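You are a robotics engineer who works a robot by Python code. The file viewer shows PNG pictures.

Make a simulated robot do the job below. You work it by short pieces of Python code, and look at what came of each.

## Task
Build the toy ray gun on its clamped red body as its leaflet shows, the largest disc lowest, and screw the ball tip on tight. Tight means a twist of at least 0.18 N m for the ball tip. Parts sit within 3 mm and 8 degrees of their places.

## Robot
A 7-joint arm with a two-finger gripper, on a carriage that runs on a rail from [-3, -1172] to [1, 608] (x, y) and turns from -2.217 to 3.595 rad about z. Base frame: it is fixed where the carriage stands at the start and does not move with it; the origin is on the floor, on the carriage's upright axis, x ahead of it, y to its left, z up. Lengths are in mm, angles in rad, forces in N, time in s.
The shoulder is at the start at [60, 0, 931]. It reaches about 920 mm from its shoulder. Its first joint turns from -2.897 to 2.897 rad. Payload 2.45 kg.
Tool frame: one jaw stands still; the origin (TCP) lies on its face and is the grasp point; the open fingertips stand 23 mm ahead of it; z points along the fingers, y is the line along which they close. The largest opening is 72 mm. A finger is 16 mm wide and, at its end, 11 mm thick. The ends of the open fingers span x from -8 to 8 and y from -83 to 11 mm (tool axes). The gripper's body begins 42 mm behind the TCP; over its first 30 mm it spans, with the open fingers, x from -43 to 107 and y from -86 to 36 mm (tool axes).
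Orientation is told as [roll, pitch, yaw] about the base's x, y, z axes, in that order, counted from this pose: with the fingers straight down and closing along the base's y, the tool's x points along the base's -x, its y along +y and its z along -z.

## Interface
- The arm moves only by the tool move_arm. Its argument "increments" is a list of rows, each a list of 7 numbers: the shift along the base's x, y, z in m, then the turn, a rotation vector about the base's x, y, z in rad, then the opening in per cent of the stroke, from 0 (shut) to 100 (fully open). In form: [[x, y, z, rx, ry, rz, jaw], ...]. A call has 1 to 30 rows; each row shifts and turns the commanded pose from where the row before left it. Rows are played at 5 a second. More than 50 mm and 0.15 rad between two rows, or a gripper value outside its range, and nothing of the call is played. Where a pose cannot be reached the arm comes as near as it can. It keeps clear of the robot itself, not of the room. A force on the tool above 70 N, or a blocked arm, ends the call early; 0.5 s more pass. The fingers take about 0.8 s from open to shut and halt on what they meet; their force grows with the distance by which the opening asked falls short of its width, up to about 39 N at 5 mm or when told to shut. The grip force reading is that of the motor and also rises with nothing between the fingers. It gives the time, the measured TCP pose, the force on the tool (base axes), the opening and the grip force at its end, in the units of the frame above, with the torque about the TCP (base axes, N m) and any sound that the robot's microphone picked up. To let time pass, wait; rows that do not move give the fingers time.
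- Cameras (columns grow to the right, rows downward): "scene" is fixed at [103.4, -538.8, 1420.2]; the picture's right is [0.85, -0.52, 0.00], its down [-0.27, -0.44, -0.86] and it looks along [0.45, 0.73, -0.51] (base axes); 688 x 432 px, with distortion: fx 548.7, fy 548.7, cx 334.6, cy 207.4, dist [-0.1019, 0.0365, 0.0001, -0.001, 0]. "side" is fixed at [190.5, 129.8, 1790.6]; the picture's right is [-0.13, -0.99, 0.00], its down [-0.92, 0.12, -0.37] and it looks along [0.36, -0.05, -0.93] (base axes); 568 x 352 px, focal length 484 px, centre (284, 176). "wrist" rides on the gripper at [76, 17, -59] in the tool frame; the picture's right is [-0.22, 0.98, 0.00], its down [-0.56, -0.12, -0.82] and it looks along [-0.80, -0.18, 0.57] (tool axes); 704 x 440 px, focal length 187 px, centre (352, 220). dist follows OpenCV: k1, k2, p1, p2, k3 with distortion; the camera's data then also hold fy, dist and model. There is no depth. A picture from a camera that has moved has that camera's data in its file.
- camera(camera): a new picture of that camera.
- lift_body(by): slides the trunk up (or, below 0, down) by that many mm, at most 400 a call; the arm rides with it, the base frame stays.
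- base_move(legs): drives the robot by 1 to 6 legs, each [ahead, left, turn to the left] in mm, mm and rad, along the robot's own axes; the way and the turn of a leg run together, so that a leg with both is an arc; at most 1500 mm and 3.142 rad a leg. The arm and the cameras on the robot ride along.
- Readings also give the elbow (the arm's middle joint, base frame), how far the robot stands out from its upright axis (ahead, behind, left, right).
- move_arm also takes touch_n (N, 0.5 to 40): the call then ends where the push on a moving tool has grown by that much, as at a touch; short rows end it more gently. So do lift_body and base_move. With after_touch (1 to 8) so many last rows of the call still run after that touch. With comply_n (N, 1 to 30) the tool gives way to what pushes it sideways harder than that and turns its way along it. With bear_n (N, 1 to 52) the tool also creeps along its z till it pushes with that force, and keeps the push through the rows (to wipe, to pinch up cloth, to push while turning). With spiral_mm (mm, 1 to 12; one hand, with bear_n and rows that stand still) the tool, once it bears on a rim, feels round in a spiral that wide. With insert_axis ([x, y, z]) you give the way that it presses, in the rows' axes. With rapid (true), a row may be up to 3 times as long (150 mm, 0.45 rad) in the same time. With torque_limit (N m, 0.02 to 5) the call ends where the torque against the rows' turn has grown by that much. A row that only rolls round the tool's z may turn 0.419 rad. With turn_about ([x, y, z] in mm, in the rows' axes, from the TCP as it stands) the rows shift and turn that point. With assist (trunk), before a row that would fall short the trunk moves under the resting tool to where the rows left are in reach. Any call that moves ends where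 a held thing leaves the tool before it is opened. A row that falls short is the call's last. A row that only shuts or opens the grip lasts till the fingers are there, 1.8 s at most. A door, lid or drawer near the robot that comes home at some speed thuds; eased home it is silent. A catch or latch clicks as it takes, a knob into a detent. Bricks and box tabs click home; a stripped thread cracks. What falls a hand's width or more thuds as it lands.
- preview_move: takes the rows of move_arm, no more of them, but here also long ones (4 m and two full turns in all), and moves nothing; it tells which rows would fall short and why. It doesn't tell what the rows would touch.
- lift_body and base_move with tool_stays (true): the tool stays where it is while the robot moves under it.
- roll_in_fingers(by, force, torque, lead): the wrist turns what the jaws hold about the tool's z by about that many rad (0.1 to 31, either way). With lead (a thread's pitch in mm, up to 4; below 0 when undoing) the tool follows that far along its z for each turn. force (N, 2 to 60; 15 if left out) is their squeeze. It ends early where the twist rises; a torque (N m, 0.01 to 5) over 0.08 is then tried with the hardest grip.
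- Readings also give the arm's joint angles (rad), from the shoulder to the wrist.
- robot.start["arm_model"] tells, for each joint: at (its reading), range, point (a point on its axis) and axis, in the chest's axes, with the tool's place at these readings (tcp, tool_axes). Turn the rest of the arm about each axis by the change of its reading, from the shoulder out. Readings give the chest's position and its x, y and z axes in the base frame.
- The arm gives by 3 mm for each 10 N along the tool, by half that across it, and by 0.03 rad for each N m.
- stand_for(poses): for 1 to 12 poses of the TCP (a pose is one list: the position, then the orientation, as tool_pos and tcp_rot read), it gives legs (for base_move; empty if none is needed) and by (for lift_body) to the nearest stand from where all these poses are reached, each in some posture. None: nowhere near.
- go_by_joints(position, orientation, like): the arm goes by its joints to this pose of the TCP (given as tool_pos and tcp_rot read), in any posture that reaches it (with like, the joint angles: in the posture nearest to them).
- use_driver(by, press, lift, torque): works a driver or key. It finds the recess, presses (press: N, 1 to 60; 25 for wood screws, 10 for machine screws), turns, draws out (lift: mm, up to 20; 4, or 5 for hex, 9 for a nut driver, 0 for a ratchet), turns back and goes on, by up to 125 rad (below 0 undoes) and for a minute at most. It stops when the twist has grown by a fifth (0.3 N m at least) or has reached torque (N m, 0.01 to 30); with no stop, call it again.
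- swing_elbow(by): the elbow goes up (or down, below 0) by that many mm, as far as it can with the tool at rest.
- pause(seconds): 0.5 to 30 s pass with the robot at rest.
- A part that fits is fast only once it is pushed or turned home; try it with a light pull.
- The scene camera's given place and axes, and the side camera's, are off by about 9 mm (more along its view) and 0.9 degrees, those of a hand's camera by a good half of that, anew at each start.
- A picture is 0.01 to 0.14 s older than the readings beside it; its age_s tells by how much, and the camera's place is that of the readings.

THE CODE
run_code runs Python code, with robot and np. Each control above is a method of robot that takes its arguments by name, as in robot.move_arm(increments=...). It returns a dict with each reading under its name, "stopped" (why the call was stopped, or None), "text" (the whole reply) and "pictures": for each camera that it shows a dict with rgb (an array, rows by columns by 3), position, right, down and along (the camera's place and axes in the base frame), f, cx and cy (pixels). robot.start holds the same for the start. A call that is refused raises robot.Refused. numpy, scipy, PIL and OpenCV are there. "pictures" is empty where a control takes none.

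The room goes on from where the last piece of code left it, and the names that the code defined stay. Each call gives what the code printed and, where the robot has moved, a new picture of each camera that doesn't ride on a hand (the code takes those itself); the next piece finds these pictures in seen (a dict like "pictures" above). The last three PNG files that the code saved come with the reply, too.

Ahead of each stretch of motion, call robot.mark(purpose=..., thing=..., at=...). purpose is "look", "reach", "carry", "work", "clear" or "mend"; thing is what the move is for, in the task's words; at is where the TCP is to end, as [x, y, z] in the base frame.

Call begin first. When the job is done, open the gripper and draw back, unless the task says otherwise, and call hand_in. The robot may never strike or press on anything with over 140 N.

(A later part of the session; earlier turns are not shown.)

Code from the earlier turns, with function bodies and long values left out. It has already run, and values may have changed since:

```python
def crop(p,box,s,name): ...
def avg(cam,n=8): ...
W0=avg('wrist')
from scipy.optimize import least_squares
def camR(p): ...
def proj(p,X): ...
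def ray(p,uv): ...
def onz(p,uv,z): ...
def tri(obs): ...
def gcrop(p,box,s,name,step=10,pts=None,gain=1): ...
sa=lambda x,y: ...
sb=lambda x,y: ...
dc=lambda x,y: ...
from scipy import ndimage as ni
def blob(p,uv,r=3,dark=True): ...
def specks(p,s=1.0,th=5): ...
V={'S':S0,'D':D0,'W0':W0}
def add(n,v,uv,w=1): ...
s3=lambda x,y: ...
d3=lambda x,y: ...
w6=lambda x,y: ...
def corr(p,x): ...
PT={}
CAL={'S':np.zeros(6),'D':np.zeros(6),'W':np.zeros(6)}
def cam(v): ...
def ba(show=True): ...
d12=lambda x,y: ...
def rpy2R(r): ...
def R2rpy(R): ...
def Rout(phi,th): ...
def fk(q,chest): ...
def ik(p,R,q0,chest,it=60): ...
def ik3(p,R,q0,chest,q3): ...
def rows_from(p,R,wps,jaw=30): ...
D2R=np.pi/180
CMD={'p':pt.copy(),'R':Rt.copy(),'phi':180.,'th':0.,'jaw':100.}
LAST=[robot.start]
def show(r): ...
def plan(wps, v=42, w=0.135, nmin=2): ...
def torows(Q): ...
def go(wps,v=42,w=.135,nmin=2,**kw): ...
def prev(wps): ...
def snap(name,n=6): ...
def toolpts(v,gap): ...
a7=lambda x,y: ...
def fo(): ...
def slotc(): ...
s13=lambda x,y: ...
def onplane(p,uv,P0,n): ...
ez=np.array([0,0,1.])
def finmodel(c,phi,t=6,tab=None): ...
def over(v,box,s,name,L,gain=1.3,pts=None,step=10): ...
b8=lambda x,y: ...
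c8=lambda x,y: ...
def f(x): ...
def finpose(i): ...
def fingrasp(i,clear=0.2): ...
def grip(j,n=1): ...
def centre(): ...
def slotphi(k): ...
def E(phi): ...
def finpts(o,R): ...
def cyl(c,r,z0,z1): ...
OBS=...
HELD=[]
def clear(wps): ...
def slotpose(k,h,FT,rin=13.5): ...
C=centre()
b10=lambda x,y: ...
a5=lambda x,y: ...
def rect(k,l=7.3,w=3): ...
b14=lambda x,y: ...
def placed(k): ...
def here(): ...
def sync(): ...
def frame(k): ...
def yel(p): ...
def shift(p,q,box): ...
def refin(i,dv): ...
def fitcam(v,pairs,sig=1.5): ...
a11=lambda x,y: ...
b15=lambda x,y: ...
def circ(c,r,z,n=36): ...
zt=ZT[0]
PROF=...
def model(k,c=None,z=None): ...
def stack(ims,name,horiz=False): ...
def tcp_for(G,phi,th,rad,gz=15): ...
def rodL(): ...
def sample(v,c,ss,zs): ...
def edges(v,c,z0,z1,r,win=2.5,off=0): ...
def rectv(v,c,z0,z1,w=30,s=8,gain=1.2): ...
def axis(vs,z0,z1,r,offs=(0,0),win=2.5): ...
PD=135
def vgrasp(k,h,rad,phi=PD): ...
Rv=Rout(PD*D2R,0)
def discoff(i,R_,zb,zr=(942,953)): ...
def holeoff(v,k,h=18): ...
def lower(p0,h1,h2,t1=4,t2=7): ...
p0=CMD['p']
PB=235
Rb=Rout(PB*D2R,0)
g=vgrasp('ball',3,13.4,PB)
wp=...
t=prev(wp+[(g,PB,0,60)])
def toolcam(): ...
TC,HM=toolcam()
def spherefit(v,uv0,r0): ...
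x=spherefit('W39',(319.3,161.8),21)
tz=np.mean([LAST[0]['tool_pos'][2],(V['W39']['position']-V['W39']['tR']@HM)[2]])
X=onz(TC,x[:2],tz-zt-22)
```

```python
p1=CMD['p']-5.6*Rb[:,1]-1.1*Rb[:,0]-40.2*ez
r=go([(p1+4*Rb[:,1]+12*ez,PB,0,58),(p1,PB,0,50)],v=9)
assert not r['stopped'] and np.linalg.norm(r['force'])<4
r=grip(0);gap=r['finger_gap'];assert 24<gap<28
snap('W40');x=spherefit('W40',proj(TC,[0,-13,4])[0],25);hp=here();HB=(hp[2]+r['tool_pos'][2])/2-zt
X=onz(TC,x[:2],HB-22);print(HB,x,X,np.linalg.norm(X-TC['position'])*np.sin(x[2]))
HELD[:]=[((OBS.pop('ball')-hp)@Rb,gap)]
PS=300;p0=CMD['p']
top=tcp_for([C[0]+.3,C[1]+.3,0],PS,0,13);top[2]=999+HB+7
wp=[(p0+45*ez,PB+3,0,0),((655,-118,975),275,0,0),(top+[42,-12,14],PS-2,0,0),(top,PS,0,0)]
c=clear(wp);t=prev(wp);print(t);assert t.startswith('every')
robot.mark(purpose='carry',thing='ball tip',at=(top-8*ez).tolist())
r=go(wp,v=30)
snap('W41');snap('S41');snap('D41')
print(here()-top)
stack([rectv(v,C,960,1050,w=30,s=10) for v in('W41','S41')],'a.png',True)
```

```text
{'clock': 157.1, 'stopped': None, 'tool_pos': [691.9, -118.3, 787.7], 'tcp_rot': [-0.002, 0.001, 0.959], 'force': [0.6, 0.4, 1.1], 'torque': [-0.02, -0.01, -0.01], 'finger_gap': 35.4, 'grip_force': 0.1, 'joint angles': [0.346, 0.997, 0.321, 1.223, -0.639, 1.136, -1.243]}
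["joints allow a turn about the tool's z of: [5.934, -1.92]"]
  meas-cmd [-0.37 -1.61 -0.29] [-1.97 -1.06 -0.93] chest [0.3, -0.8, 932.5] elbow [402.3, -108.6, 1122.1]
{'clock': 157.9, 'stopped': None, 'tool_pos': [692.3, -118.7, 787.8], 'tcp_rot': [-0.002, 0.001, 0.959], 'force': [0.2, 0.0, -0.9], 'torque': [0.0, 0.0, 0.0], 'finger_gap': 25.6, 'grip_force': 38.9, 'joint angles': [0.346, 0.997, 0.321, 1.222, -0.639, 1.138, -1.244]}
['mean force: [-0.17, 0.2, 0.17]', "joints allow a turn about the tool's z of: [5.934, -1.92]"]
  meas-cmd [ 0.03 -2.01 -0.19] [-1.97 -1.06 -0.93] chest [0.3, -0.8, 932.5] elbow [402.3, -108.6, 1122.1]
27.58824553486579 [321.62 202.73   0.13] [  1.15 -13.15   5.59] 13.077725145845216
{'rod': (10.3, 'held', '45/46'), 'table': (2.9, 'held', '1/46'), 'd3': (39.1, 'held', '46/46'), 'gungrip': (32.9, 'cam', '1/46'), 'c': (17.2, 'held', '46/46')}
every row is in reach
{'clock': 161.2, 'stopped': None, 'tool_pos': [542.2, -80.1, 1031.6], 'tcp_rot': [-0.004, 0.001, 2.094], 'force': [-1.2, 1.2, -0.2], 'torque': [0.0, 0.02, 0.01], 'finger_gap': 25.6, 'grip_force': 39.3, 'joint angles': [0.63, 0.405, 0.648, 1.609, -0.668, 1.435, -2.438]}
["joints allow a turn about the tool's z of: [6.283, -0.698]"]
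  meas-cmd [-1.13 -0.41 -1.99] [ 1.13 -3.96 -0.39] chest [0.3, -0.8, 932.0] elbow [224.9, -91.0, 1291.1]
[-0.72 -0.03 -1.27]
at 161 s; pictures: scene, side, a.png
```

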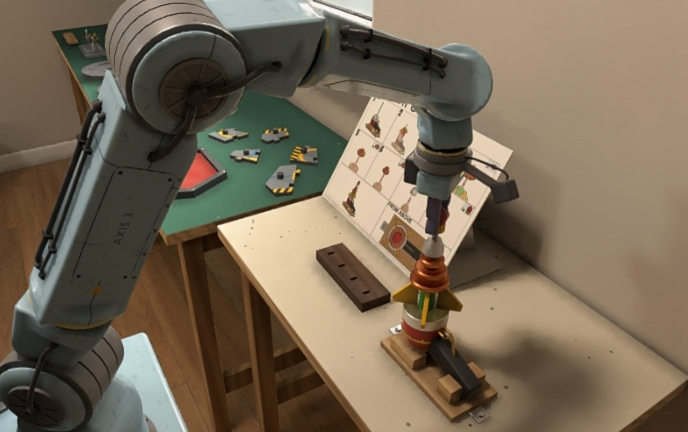

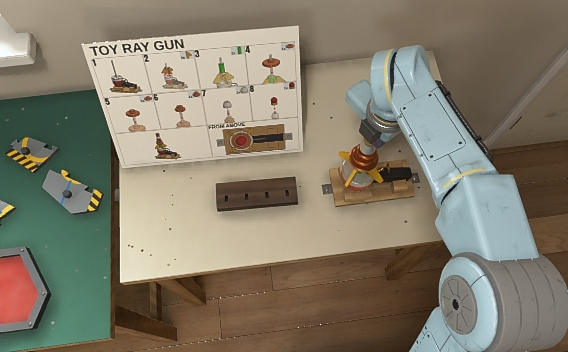

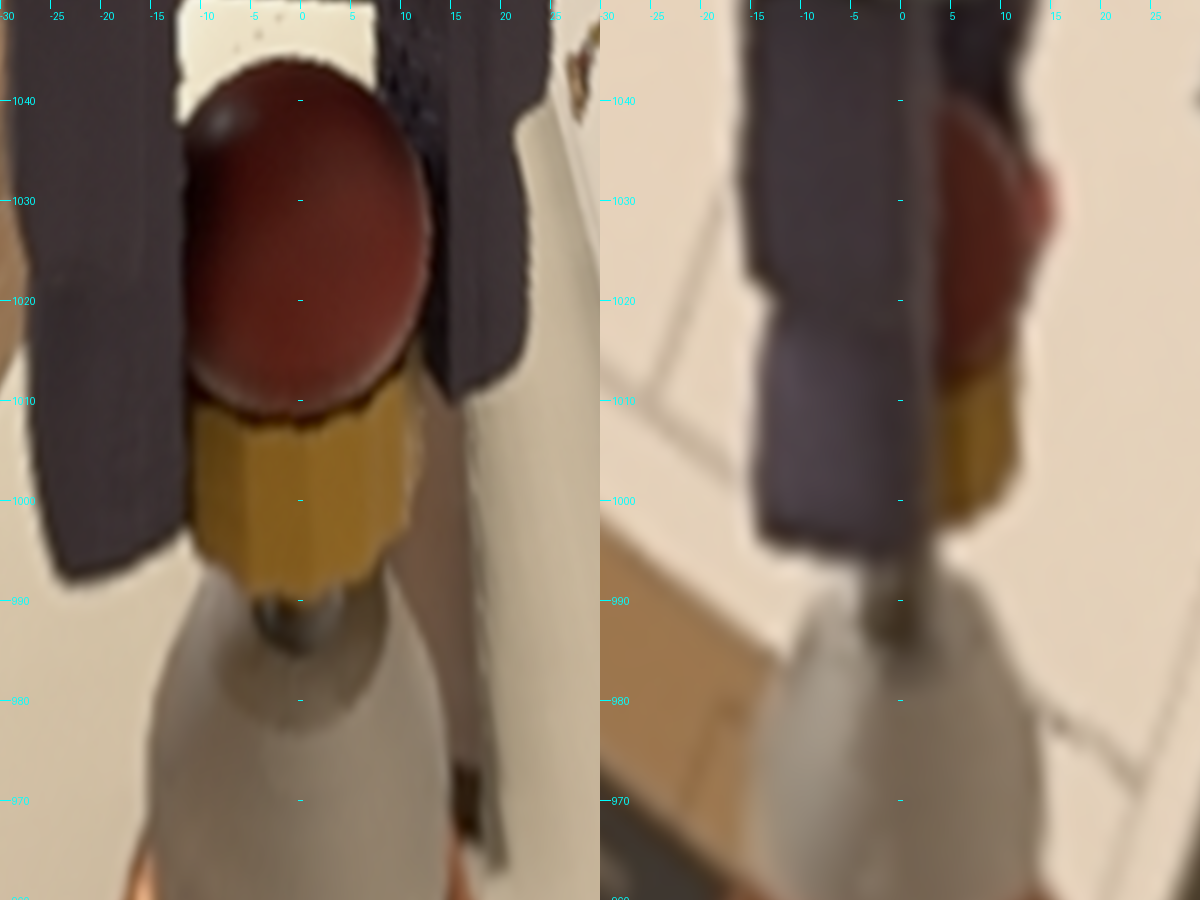

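```python
p0=CMD['p']+[.3,-.3,0]
r=go([(p0-2*ez,PS,0,0),(p0-14*ez,PS,0,0)],v=1.8,touch_n=4)
print(here(),here()[2]-HB)
snap('W42');snap('S42')
stack([rectv(v,C,960,1050,w=30,s=10) for v in('W42','S42')],'a.png',True)
```

```text
{'clock': 163.5, 'stopped': "stopped in row 9: the force on the tool changed by as much as was asked; the commanded pose now lies on the row's line, as far along as the tool got", 'tool_pos': [543.8, -79.3, 1021.6], 'tcp_rot': [-0.002, 0.0, 2.094], 'force': [0.2, 1.1, -0.2], 'torque': [-0.02, 0.03, 0.03], 'finger_gap': 25.6, 'grip_force': 39.1, 'joint angles': [0.627, 0.417, 0.644, 1.627, -0.665, 1.401, -2.417]}
["joints allow a turn about the tool's z of: [6.283, -0.698]", "stopped in row 9: the force on the tool changed by as much as was asked; the commanded pose now lies on the row's line, as far along as the tool got"]
  meas-cmd [0.17 0.69 2.01] [ 1.   -1.73 -0.4 ] chest [0.3, -0.8, 932.0] elbow [230.4, -92.5, 1290.1]
[ 544.14  -79.68 1021.74] 994.1509900562844
at 164 s; pictures: scene, side, a.png
```

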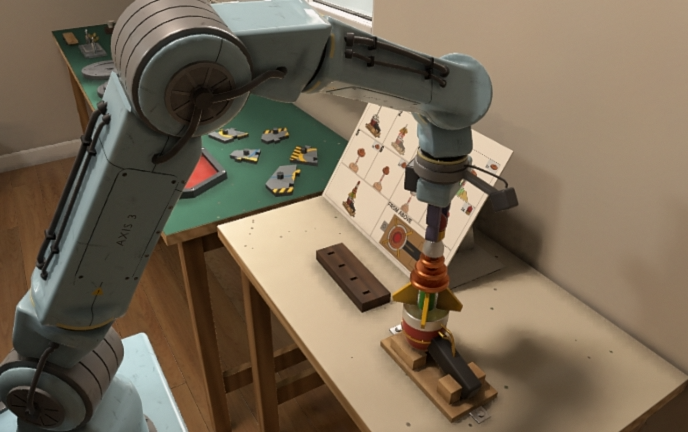

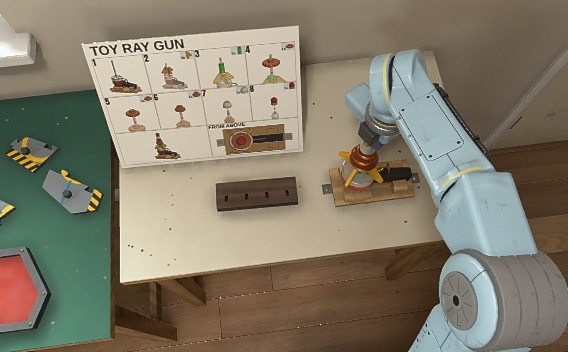

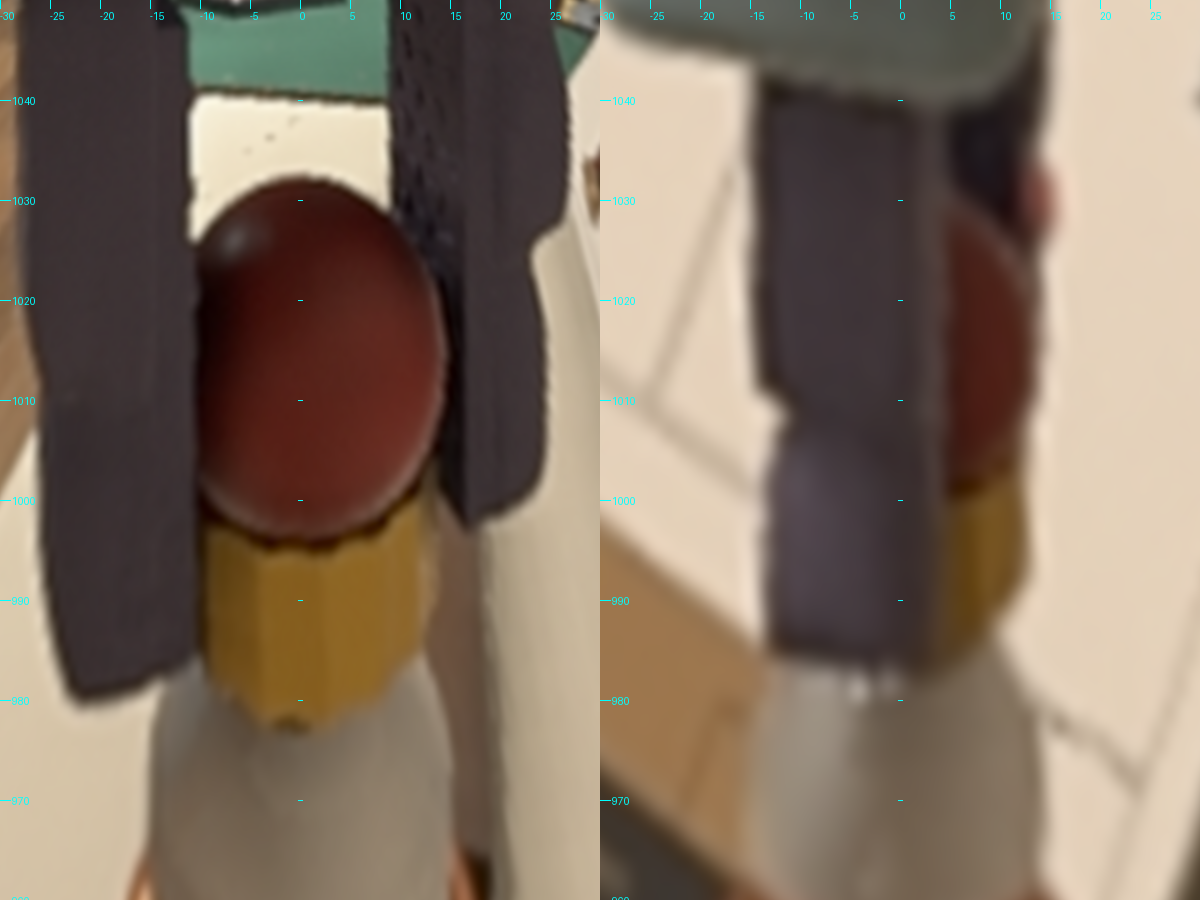

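```python
def curphi(ref):
    R=rpy2R(LAST[0]['tcp_rot']);a=np.arctan2(R[1,0],R[0,0])/D2R;return a+360*round((ref-a)/360)
BO=np.array([.8,-13.,0])
def report():
    r=LAST[0];R=rpy2R(r['tcp_rot']);o=R@BO;h=here()
    print('phi',round(CMD['phi'],1),'ball xy',(h+o-C)[:2],'bottom',h[2]-HB,'twist about ball',(np.array(r['torque'])-np.cross(o/1000,r['force']))[2])
def turn(n,step,d=(0,0,0),**kw):
    R=rpy2R(LAST[0]['tcp_rot']);rows=[[0,0,0,0,0,-step,0] for i in range(n)];rows[0][:3]=[a/1000 for a in d]
    j0=LAST[0]['joint angles'][6]
    r=robot.move_arm(increments=rows,turn_about=(R@BO).tolist(),**kw);LAST[0]=r
    CMD['phi']=curphi(CMD['phi']-(r['joint angles'][6]-j0)/D2R);CMD['R']=Rout(CMD['phi']*D2R,0);CMD['p']=here();show(r);report();return r
robot.mark(purpose='work',thing='ball tip',at=[float(C[0]),float(C[1]-13),1016.5])
r=turn(30,.145,(-.7,-.5,0),bear_n=5,torque_limit=.16)
snap('W43');snap('S43')
stack([rectv(v,C,960,1050,w=30,s=10) for v in('W43','S43')],'a.png',True)
```

```text
{'clock': 169.9, 'stopped': None, 'tool_pos': [565.9, -81.2, 1020.3], 'tcp_rot': [-0.005, 0.003, -2.259], 'force': [-1.2, 6.5, 2.4], 'torque': [0.17, -0.03, -0.04], 'finger_gap': 25.6, 'grip_force': 38.5, 'joint angles': [-0.037, 0.424, -0.283, 1.543, -0.276, 1.414, 1.585]}
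["joints allow a turn about the tool's z of: [3.142, -5.061]"]
  meas-cmd [0.09 0.16 0.25] [5.49 1.96 0.01] chest [0.0, -0.3, 932.0] elbow [259.4, -4.4, 1287.5]
phi 50.6 ball xy [1.99 1.01] bottom 992.4629507867483 twist about ball 0.01131448662029147
at 170 s; pictures: scene, side, a.png
```

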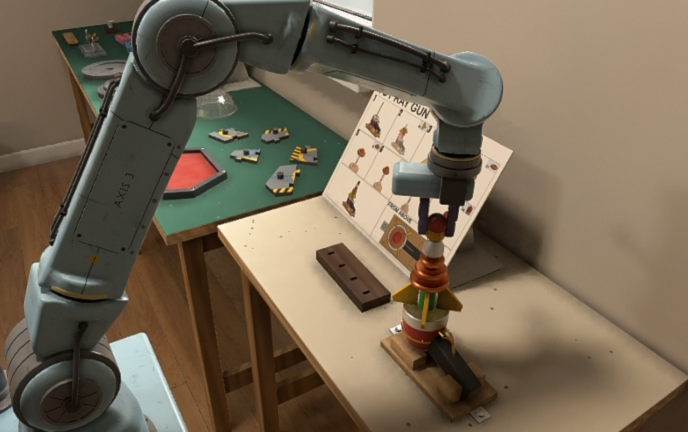

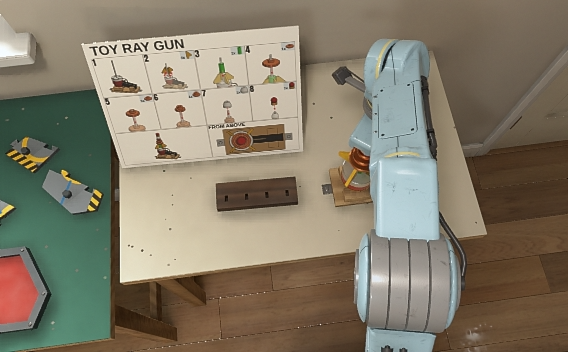

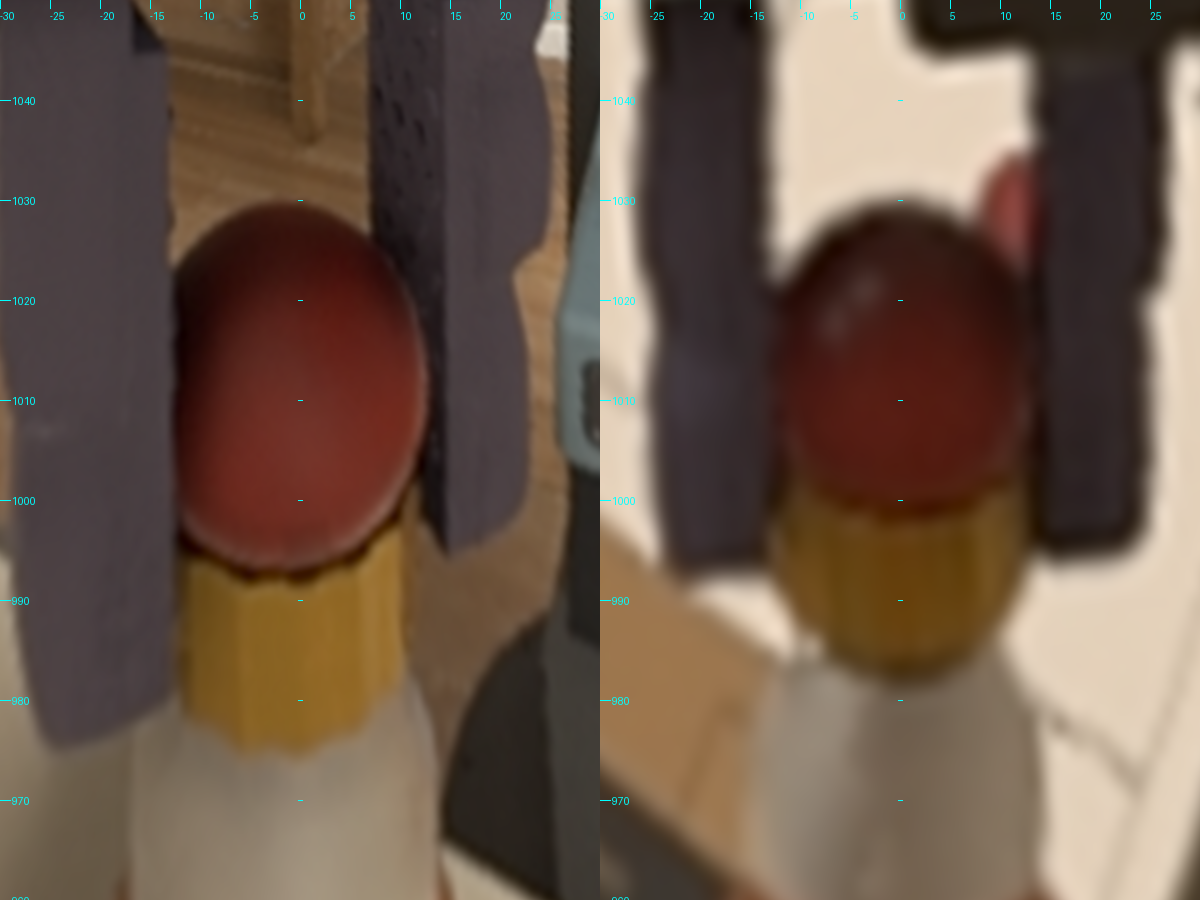

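```python
r=turn(8,.145,(-.2,1.0,0),bear_n=4,torque_limit=.16)
snap('S44');snap('W44')
def ballz(v):
    zs=np.arange(1020,1040,.05);a,t=sample(v,C,np.linspace(-2,2,9),zs);g=np.linalg.norm(np.gradient(ni.gaussian_filter1d(a.mean(1),8,axis=0),axis=0),axis=1);return zs[g.argmax()]
print(ballz('S43'))
stack([rectv(v,C,960,1050,w=30,s=8) for v in('W44','S44')],'a.png',True)
```

```text
{'clock': 171.9, 'stopped': None, 'tool_pos': [551.5, -86.5, 1020.5], 'tcp_rot': [-0.005, 0.003, 2.866], 'force': [2.8, 2.9, 3.9], 'torque': [-0.01, 0.08, 0.02], 'finger_gap': 25.6, 'grip_force': 38.7, 'joint angles': [-0.23, 0.426, -0.571, 1.597, -0.152, 1.405, 2.623]}
["joints allow a turn about the tool's z of: [2.094, -6.109]"]
  meas-cmd [-0.96 -0.19  0.05] [ 3.99 -4.25  0.01] chest [0.2, -0.6, 932.1] elbow [257.3, 24.3, 1287.2]
phi -15.8 ball xy [ 2.48 -0.52] bottom 992.8629507867483 twist about ball 0.041925992373862395
1030.1999999999907
at 172 s; pictures: scene, side, a.png
```

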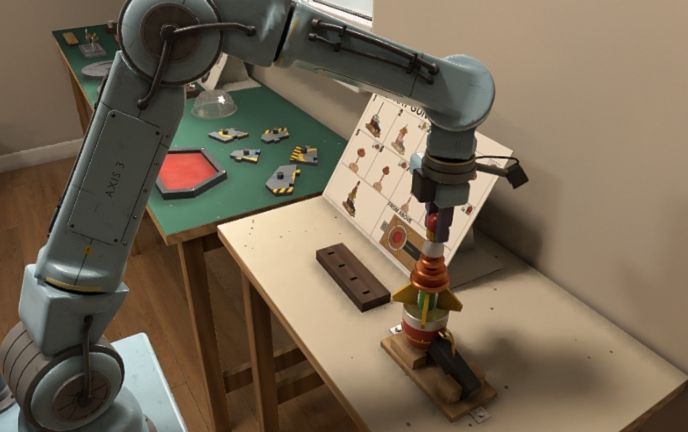

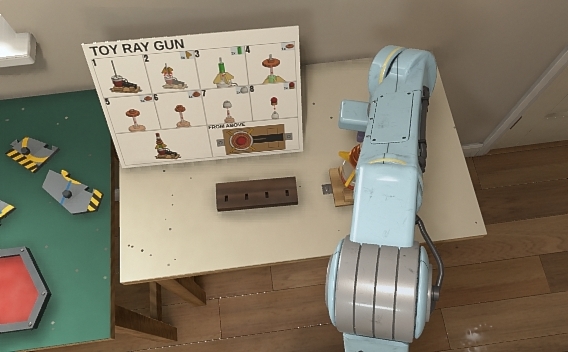

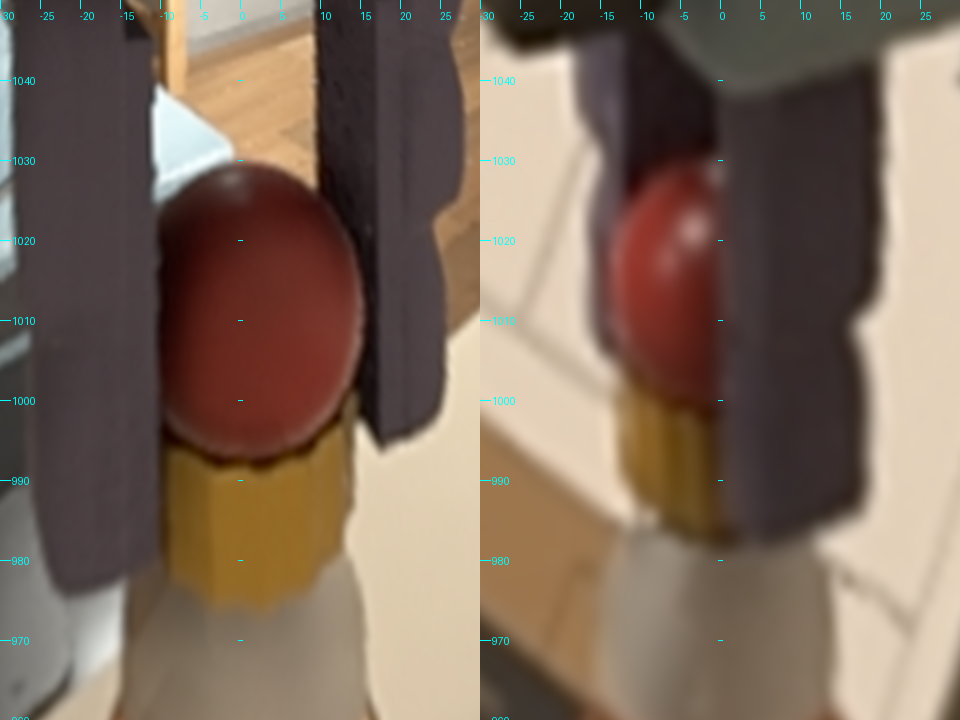

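```python
stack([rectv(v,C,975,1040,w=18,s=12,gain=1.6) for v in('S42','S43','S44')],'a.png',True)
stack([gcrop(V[v],(275,85,375,240),4.5,None,gain=1.4) for v in('W42','W43','W44')],'b.png',True)
```

```text
at 172 s; pictures: a.png, b.png
```

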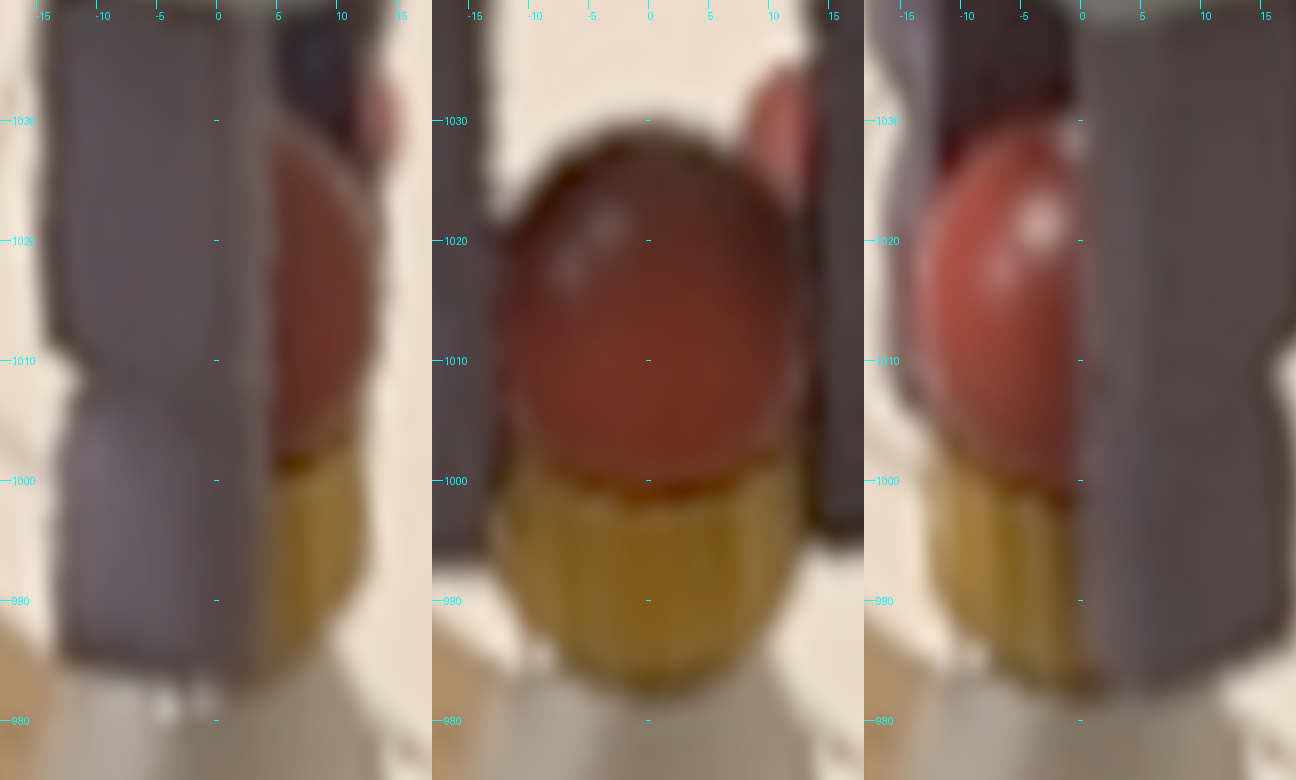

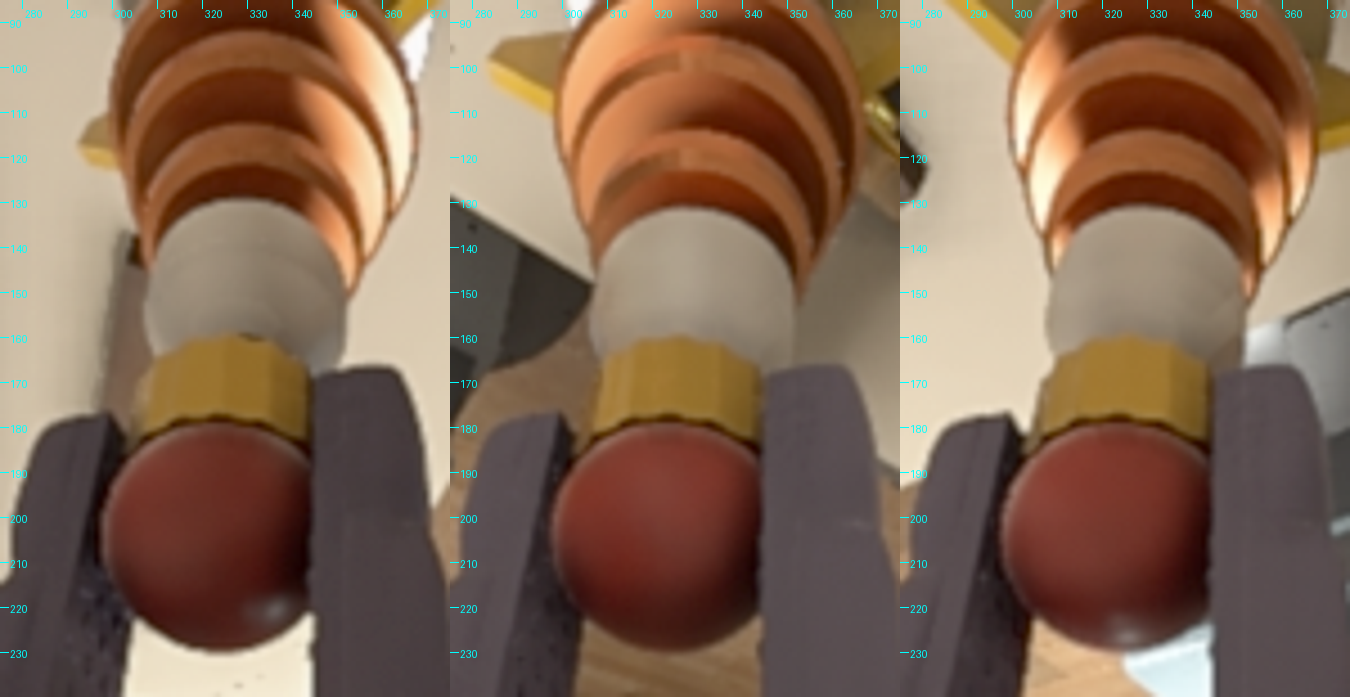

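```python
def rewind(to,d=(0,0,0)):
    R=rpy2R(LAST[0]['tcp_rot']);y0=R[:,1];y1=Rout(to*D2R,0)[:,1];A=(to-CMD['phi'])*D2R
    n=int(np.ceil(A/.3+1.5));sp=np.minimum(1,np.minimum((np.arange(n)+1)/2.5,(n-np.arange(n))/2.5));sp=sp/sp.sum()*A
    rows=[[0,0,0,0,0,0,53],list(.006*y0)+[0,0,0,53]]+[[0,0,0,0,0,a,53] for a in sp]+[list(-.004*y1+np.array(d)/1000)+[0,0,0,48],list(-.0016*y1)+[0,0,0,44]]
    rows=[[float(a) for a in q] for q in rows];ta=(R@(BO+[0,-6,0])).tolist()
    try:r=robot.move_arm(increments=rows,turn_about=ta)
    except robot.Refused as ex:
        print('refused',ex);r=robot.move_arm(increments=rows,turn_about=ta,rapid=True)
    LAST[0]=r;CMD['phi']=curphi(to);CMD['R']=Rout(CMD['phi']*D2R,0);CMD['p']=here();CMD['jaw']=44;show(r);report();return r
r=rewind(298,(-.6,0,.5))
snap('W45');snap('S45')
x=spherefit('W45',(321.6,202.7),25);print(x,onz(TC,x[:2],HB-22))
stack([rectv(v,C,960,1050,w=30,s=8) for v in('W45','S45')],'a.png',True)
```

```text
refused row 4 steps farther than a row can; nothing moved
{'clock': 177.7, 'stopped': None, 'tool_pos': [541.3, -80.8, 1018.8], 'tcp_rot': [-0.002, 0.005, 2.058], 'force': [-0.3, 0.3, -0.5], 'torque': [0.01, 0.0, 0.0], 'finger_gap': 31.8, 'grip_force': 0.1, 'joint angles': [0.578, 0.401, 0.571, 1.639, -0.625, 1.377, -2.4]}
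["joints allow a turn about the tool's z of: [6.283, -0.698]"]
  meas-cmd [-1.52 -0.43  0.65] [-3.48 -4.11  0.01] chest [0.4, -0.9, 932.5] elbow [228.4, -85.2, 1293.4]
phi 297.9 ball xy [ 0.39 -1.5 ] bottom 990.5605465339 twist about ball -0.00517231817173772
[320.14 205.15   0.13] [ -0.6  -14.64   5.59]
at 178 s; pictures: scene, side, a.png
```

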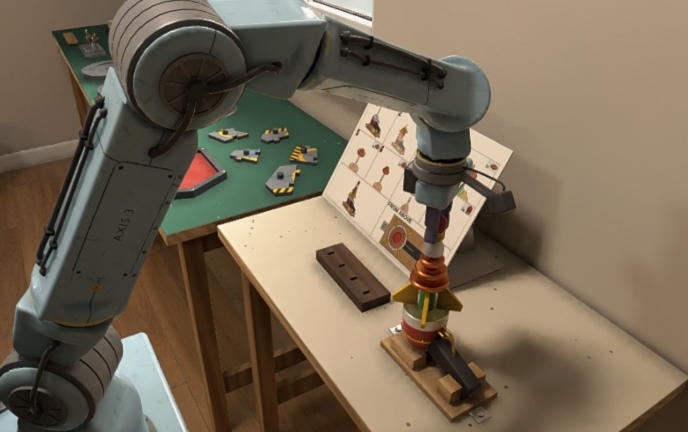

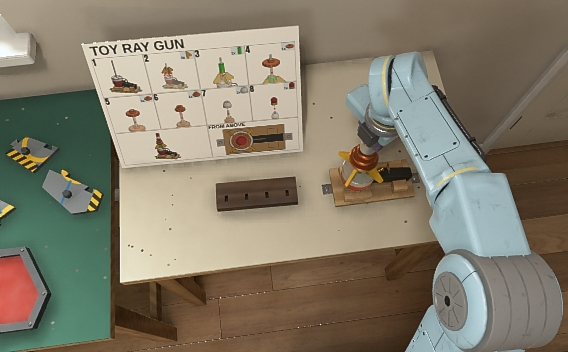

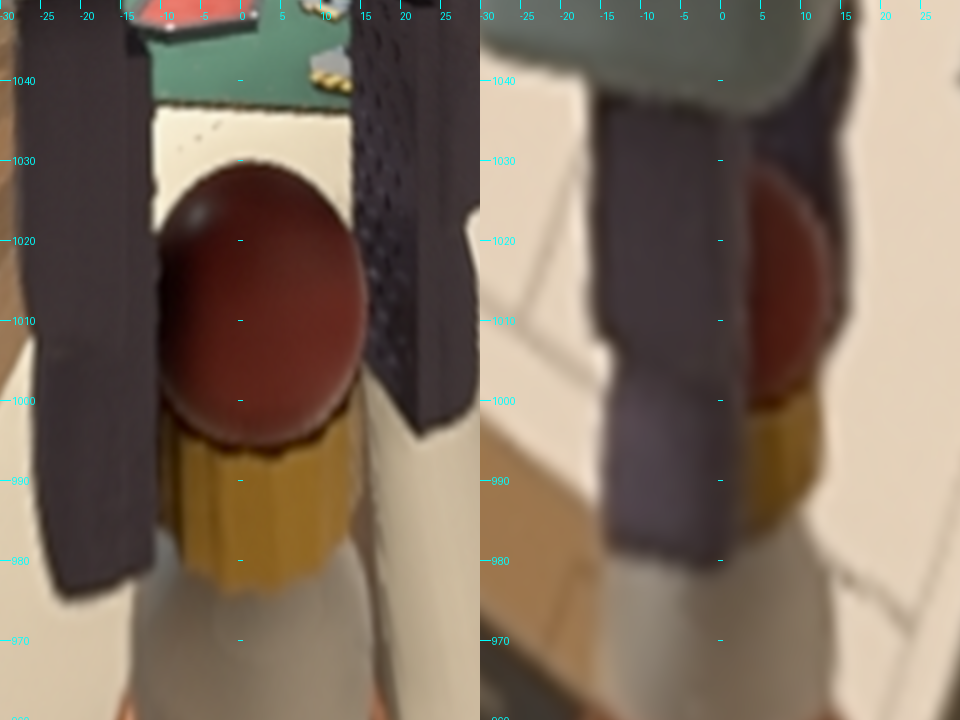

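```python
HB=25.9;BO=np.array([1.2,-13.,0])
def regrip(dy):
    r=robot.move_arm(increments=[[float(a) for a in dy*CMD['R'][:,1]/1000]+[0,0,0,40],[0,0,0,0,0,0,0]]);CMD['jaw']=0;show(r);report();assert 24<r['finger_gap']<27;return r
def ease():
    f=np.array(LAST[0]['force']);return (f[0]*.13,f[1]*.13,0)
regrip(-.6)
r=turn(18,.148,ease(),bear_n=4,torque_limit=.16)
if not r['stopped']:r=turn(19,.148,ease(),bear_n=4,torque_limit=.16)
snap('W46');snap('S46')
stack([rectv(v,C,960,1050,w=30,s=8) for v in('W46','S46')],'a.png',True)
```

```text
{'clock': 178.5, 'stopped': None, 'tool_pos': [544.1, -79.7, 1018.5], 'tcp_rot': [0.001, -0.001, 2.057], 'force': [2.4, -0.6, 0.9], 'torque': [0.0, 0.01, -0.05], 'finger_gap': 26.1, 'grip_force': 39.1, 'joint angles': [0.576, 0.405, 0.569, 1.632, -0.628, 1.388, -2.403]}
["joints allow a turn about the tool's z of: [6.283, -0.698]"]
  meas-cmd [1.28 0.67 0.35] [ 0.42  1.35 -1.  ] chest [0.5, -0.9, 932.5] elbow [228.2, -85.3, 1294.1]
phi 297.9 ball xy [ 1.76 -0.74] bottom 992.5013654905655 twist about ball -0.030734798653998467
{'clock': 182.6, 'stopped': None, 'tool_pos': [562.0, -62.3, 1018.0], 'tcp_rot': [0.002, 0.001, -0.608], 'force': [-5.5, 4.1, 4.9], 'torque': [-0.06, -0.02, -0.06], 'finger_gap': 25.5, 'grip_force': 39.3, 'joint angles': [0.147, 0.4, 0.031, 1.573, -0.405, 1.386, 0.101]}
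["joints allow a turn about the tool's z of: [4.712, -3.491]"]
  meas-cmd [-0.78  0.7  -0.22] [ 2.21 -0.32 -0.  ] chest [-0.8, 0.9, 930.9] elbow [251.8, -28.1, 1288.6]
phi 145.2 ball xy [0.08 0.51] bottom 992.3164155882197 twist about ball 0.029401062470938377
{'clock': 186.8, 'stopped': None, 'tool_pos': [551.9, -86.2, 1017.8], 'tcp_rot': [-0.003, 0.005, 2.866], 'force': [6.0, 0.8, 5.9], 'torque': [-0.04, 0.0, -0.04], 'finger_gap': 25.9, 'grip_force': 39.5, 'joint angles': [-0.274, 0.44, -0.637, 1.606, -0.119, 1.401, 2.595]}
["joints allow a turn about the tool's z of: [2.094, -6.109]"]
  meas-cmd [-0.4  -0.17 -0.21] [ 1.53 -5.63  0.01] chest [-0.8, -0.5, 931.7] elbow [260.1, 31.2, 1286.5]
phi -15.8 ball xy [ 2.71 -0.35] bottom 992.107534393575 twist about ball 0.0293437413897464
at 187 s; pictures: scene, side, a.png
```

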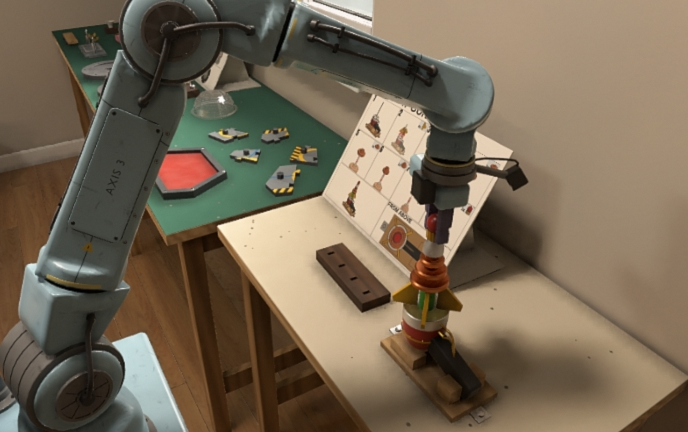

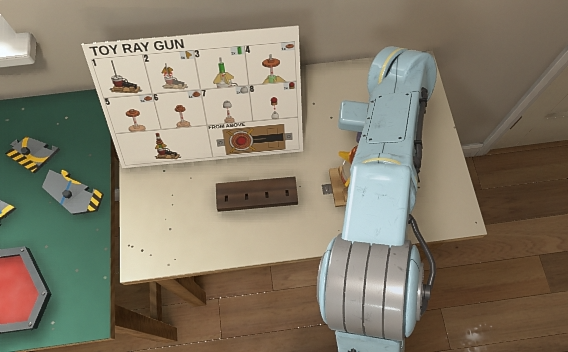

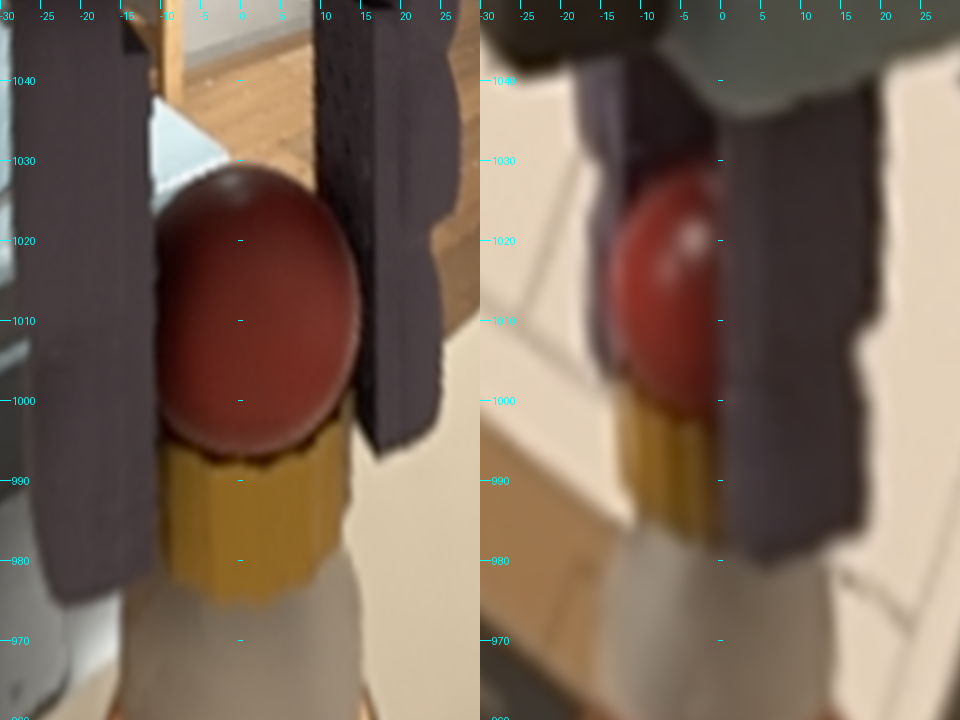

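```python
BO=np.array([.4,-13.1,0])
def stroke(i):
    r=rewind(298,np.array(ease())+[-.4,0,1.5])
    assert not r['stopped'] and np.linalg.norm(r['force'])<5
    snap('W%d'%i);x=spherefit('W%d'%i,(321.6,204),25);X=onz(TC,x[:2],HB-22);print('ball in tool',X)
    assert abs(X[1]+13.5)<3 and abs(X[0])<4
    regrip(float(np.clip(X[1]+13.15,-2,1)))
    r=turn(18,.148,ease(),bear_n=4,torque_limit=.16)
    if not r['stopped']:r=turn(19,.148,ease(),bear_n=4,torque_limit=.16)
    snap('W%d'%(i+1));snap('S%d'%(i+1))
    stack([rectv(v,C,960,1050,w=30,s=8) for v in('W%d'%(i+1),'S%d'%(i+1))],'a.png',True)
    return r
r=stroke(47)
```

```text
refused row 4 steps farther than a row can; nothing moved
{'clock': 192.6, 'stopped': None, 'tool_pos': [542.0, -79.8, 1017.4], 'tcp_rot': [0.002, -0.001, 2.06], 'force': [-0.5, -0.1, -0.1], 'torque': [0.03, 0.02, 0.0], 'finger_gap': 32.3, 'grip_force': 0.0, 'joint angles': [0.546, 0.398, 0.525, 1.635, -0.606, 1.382, -2.423]}
["joints allow a turn about the tool's z of: [6.283, -0.698]"]
  meas-cmd [-1.05  0.04 -0.44] [-0.06  2.24  0.  ] chest [-0.9, -0.5, 931.9] elbow [230.8, -79.8, 1294.4]
phi 298.0 ball xy [ 0.51 -0.55] bottom 991.9427423559919 twist about ball -0.001726320419659701
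ball in tool [  0.37 -12.91   3.9 ]
{'clock': 193.5, 'stopped': None, 'tool_pos': [543.3, -79.2, 1017.6], 'tcp_rot': [0.002, -0.001, 2.06], 'force': [5.6, 1.1, 0.4], 'torque': [0.01, 0.01, -0.01], 'finger_gap': 25.6, 'grip_force': 38.5, 'joint angles': [0.545, 0.4, 0.525, 1.634, -0.606, 1.382, -2.423]}
["joints allow a turn about the tool's z of: [6.283, -0.698]"]
  meas-cmd [ 0.25  0.64 -0.24] [-0.06  2.24  0.  ] chest [-0.7, -0.4, 931.9] elbow [230.8, -79.8, 1294.4]
phi 298.0 ball xy [1.26 0.05] bottom 991.4927423559918 twist about ball 0.009569816700354556
{'clock': 197.5, 'stopped': None, 'tool_pos': [562.4, -62.7, 1018.1], 'tcp_rot': [0.001, -0.002, -0.603], 'force': [0.4, 0.2, 4.3], 'torque': [0.01, 0.09, 0.01], 'finger_gap': 25.6, 'grip_force': 39.1, 'joint angles': [0.12, 0.398, -0.005, 1.576, -0.387, 1.377, 0.087]}
["joints allow a turn about the tool's z of: [4.712, -3.491]"]
  meas-cmd [-0.28  0.59  0.46] [-0.31 -2.21  0.  ] chest [-1.1, -0.5, 932.0] elbow [251.4, -21.1, 1293.6]
phi 145.5 ball xy [ 0.64 -0.36] bottom 991.7395735914888 twist about ball 0.007326601187312365
{'clock': 201.7, 'stopped': None, 'tool_pos': [551.6, -86.5, 1016.9], 'tcp_rot': [0.002, 0.0, 2.865], 'force': [0.2, 2.3, 2.0], 'torque': [0.01, 0.07, 0.05], 'finger_gap': 25.6, 'grip_force': 38.9, 'joint angles': [-0.305, 0.452, -0.681, 1.604, -0.105, 1.412, 2.578]}
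["joints allow a turn about the tool's z of: [2.094, -6.109]"]
  meas-cmd [-0.29 -0.35  0.25] [-1.92  0.55 -0.  ] chest [-1.1, -0.3, 931.9] elbow [260.1, 37.8, 1284.8]
phi -15.8 ball xy [ 1.56 -0.16] bottom 990.754564049389 twist about ball 0.04338566822966239
at 202 s; pictures: scene, side, a.png
```

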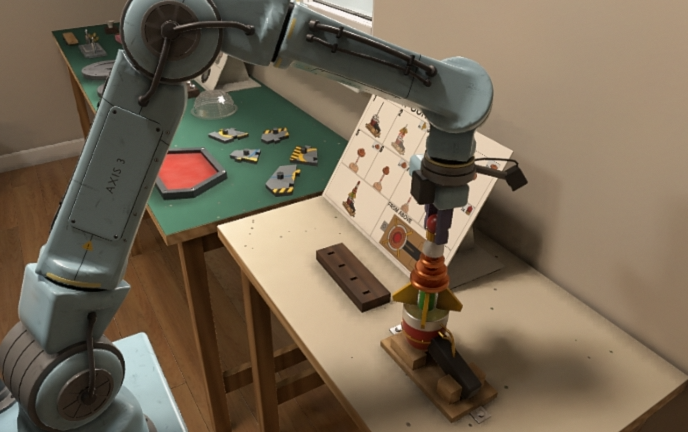

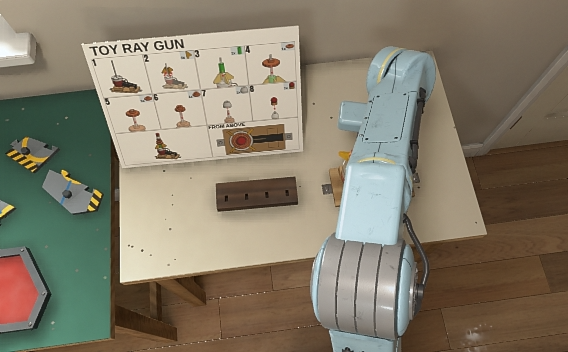

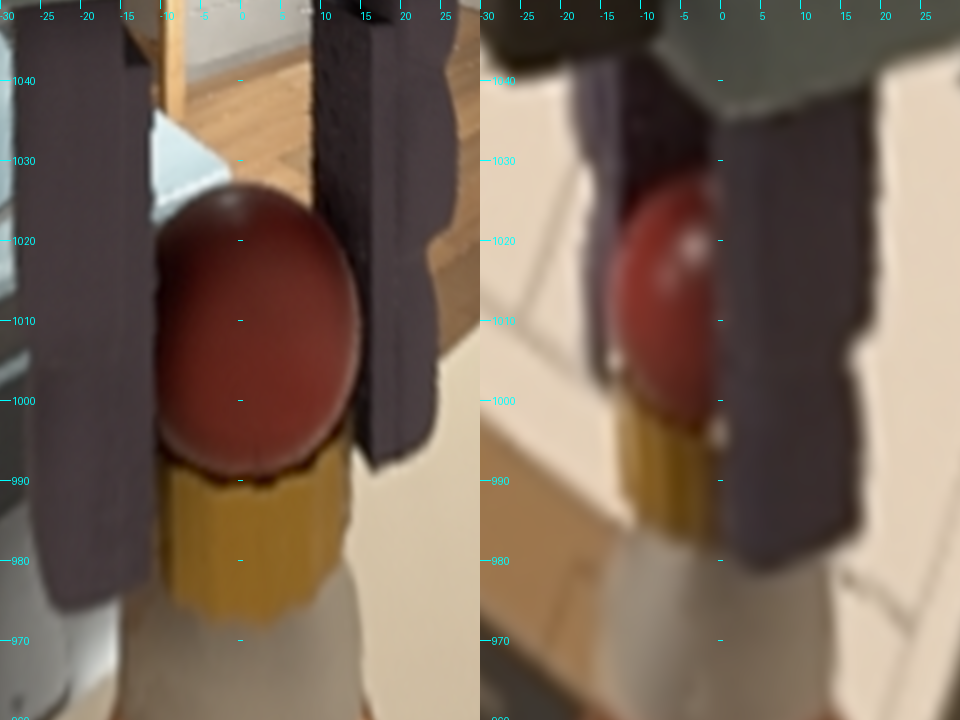

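```python
def rewind(to,d=(0,0,0)):
    R=rpy2R(LAST[0]['tcp_rot']);y0=R[:,1];y1=Rout(to*D2R,0)[:,1];A=(to-CMD['phi'])*D2R
    n=int(np.ceil(A/.3+1.5));sp=np.minimum(1,np.minimum((np.arange(n)+1)/2.5,(n-np.arange(n))/2.5));sp=sp/sp.sum()*A
    rows=[[0,0,0,0,0,0,53],list(.006*y0)+[0,0,0,53]]+[[0,0,0,0,0,a,53] for a in sp]+[list(-.004*y1+np.array(d)/1000)+[0,0,0,48],list(-.0016*y1)+[0,0,0,44]]
    r=robot.move_arm(increments=[[float(a) for a in q] for q in rows],turn_about=(R@(BO+[0,-6,0])).tolist(),rapid=True)
    LAST[0]=r;CMD['phi']=curphi(to);CMD['R']=Rout(CMD['phi']*D2R,0);CMD['p']=here();CMD['jaw']=44;show(r);report();return r
def turn(n,step,d=(0,0,0),**kw):
    R=rpy2R(LAST[0]['tcp_rot']);rows=[[0,0,0,0,0,-step,CMD['jaw']] for i in range(n)];rows[0][:3]=[float(a)/1000 for a in d]
    j0=LAST[0]['joint angles'][6]
    r=robot.move_arm(increments=rows,turn_about=(R@BO).tolist(),**kw);LAST[0]=r
    CMD['phi']=curphi(CMD['phi']-(r['joint angles'][6]-j0)/D2R);CMD['R']=Rout(CMD['phi']*D2R,0);CMD['p']=here();show(r);report();return r
def stroke(i,jaw=32):
    r=rewind(298,np.array(ease())+[.2,0,.8])
    assert not r['stopped'] and np.linalg.norm(r['force'])<5
    r=grip(jaw);report();assert 24<r['finger_gap']<27.5 and r['grip_force']>8
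    r=turn(18,.148,ease(),bear_n=4,torque_limit=.12)
    if not r['stopped']:r=turn(19,.148,ease(),bear_n=4,torque_limit=.12)
    snap('W%d'%i);snap('S%d'%i)
    stack([rectv(v,C,960,1050,w=30,s=8) for v in('W%d'%i,'S%d'%i)],'a.png',True)
    return r
r=stroke(49)
```

```text
{'clock': 207.0, 'stopped': None, 'tool_pos': [542.4, -79.9, 1016.8], 'tcp_rot': [0.004, -0.002, 2.062], 'force': [-1.4, -0.3, 0.9], 'torque': [0.01, 0.03, -0.03], 'finger_gap': 31.2, 'grip_force': 0.2, 'joint angles': [0.501, 0.391, 0.463, 1.639, -0.574, 1.372, -2.443]}
["joints allow a turn about the tool's z of: [6.283, -0.698]"]
  meas-cmd [-0.56 -0.24  0.94] [-0.12  4.47  0.  ] chest [-1.2, -0.5, 931.9] elbow [233.6, -72.6, 1294.7]
phi 298.1 ball xy [ 0.41 -0.34] bottom 989.9637937712864 twist about ball -0.03463512349043388
{'clock': 207.6, 'stopped': None, 'tool_pos': [542.8, -78.6, 1015.6], 'tcp_rot': [-0.002, -0.006, 2.063], 'force': [0.6, 0.0, 0.9], 'torque': [-0.04, 0.03, 0.0], 'finger_gap': 26.5, 'grip_force': 25.6, 'joint angles': [0.504, 0.391, 0.464, 1.639, -0.567, 1.367, -2.447]}
['mean force: [0.68, 0.35, 0.26]', "joints allow a turn about the tool's z of: [6.283, -0.698]"]
  meas-cmd [-0.16  1.06 -0.26] [6.23 1.07 0.99] chest [-1.0, -0.5, 931.9] elbow [233.4, -75.3, 1295.3]
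phi 298.1 ball xy [0.27 0.4 ] bottom 989.8687511508997 twist about ball 0.0035027960494372025
{'clock': 213.6, 'stopped': None, 'tool_pos': [561.7, -62.9, 1016.2], 'tcp_rot': [-0.004, -0.004, -0.606], 'force': [2.8, 1.2, 3.2], 'torque': [0.0, 0.02, 0.04], 'finger_gap': 26.0, 'grip_force': 25.5, 'joint angles': [0.077, 0.401, -0.063, 1.578, -0.367, 1.374, 0.072]}
["joints allow a turn about the tool's z of: [4.712, -3.316]"]
  meas-cmd [-0.86  0.23  0.19] [-5.57 -1.01 -0.01] chest [-0.9, -0.4, 931.9] elbow [252.0, -15.2, 1292.5]
phi 145.3 ball xy [ 0.48 -0.17] bottom 990.1096417609392 twist about ball 0.019838529949440766
{'clock': 217.9, 'stopped': None, 'tool_pos': [551.4, -85.3, 1015.6], 'tcp_rot': [-0.003, -0.001, 2.862], 'force': [-0.6, 0.7, 2.5], 'torque': [0.01, 0.0, 0.02], 'finger_gap': 26.1, 'grip_force': 25.4, 'joint angles': [-0.346, 0.469, -0.75, 1.609, -0.065, 1.421, 2.541]}
["joints allow a turn about the tool's z of: [2.094, -6.109]"]
  meas-cmd [-0.31 -0.01  0.16] [ 3.16  0.13 -0.  ] chest [-1.2, -0.5, 931.9] elbow [264.4, 45.4, 1282.4]
phi -16.0 ball xy [1.42 0.68] bottom 989.5361563101354 twist about ball 0.009711758793882017
at 218 s; pictures: scene, side, a.png
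```

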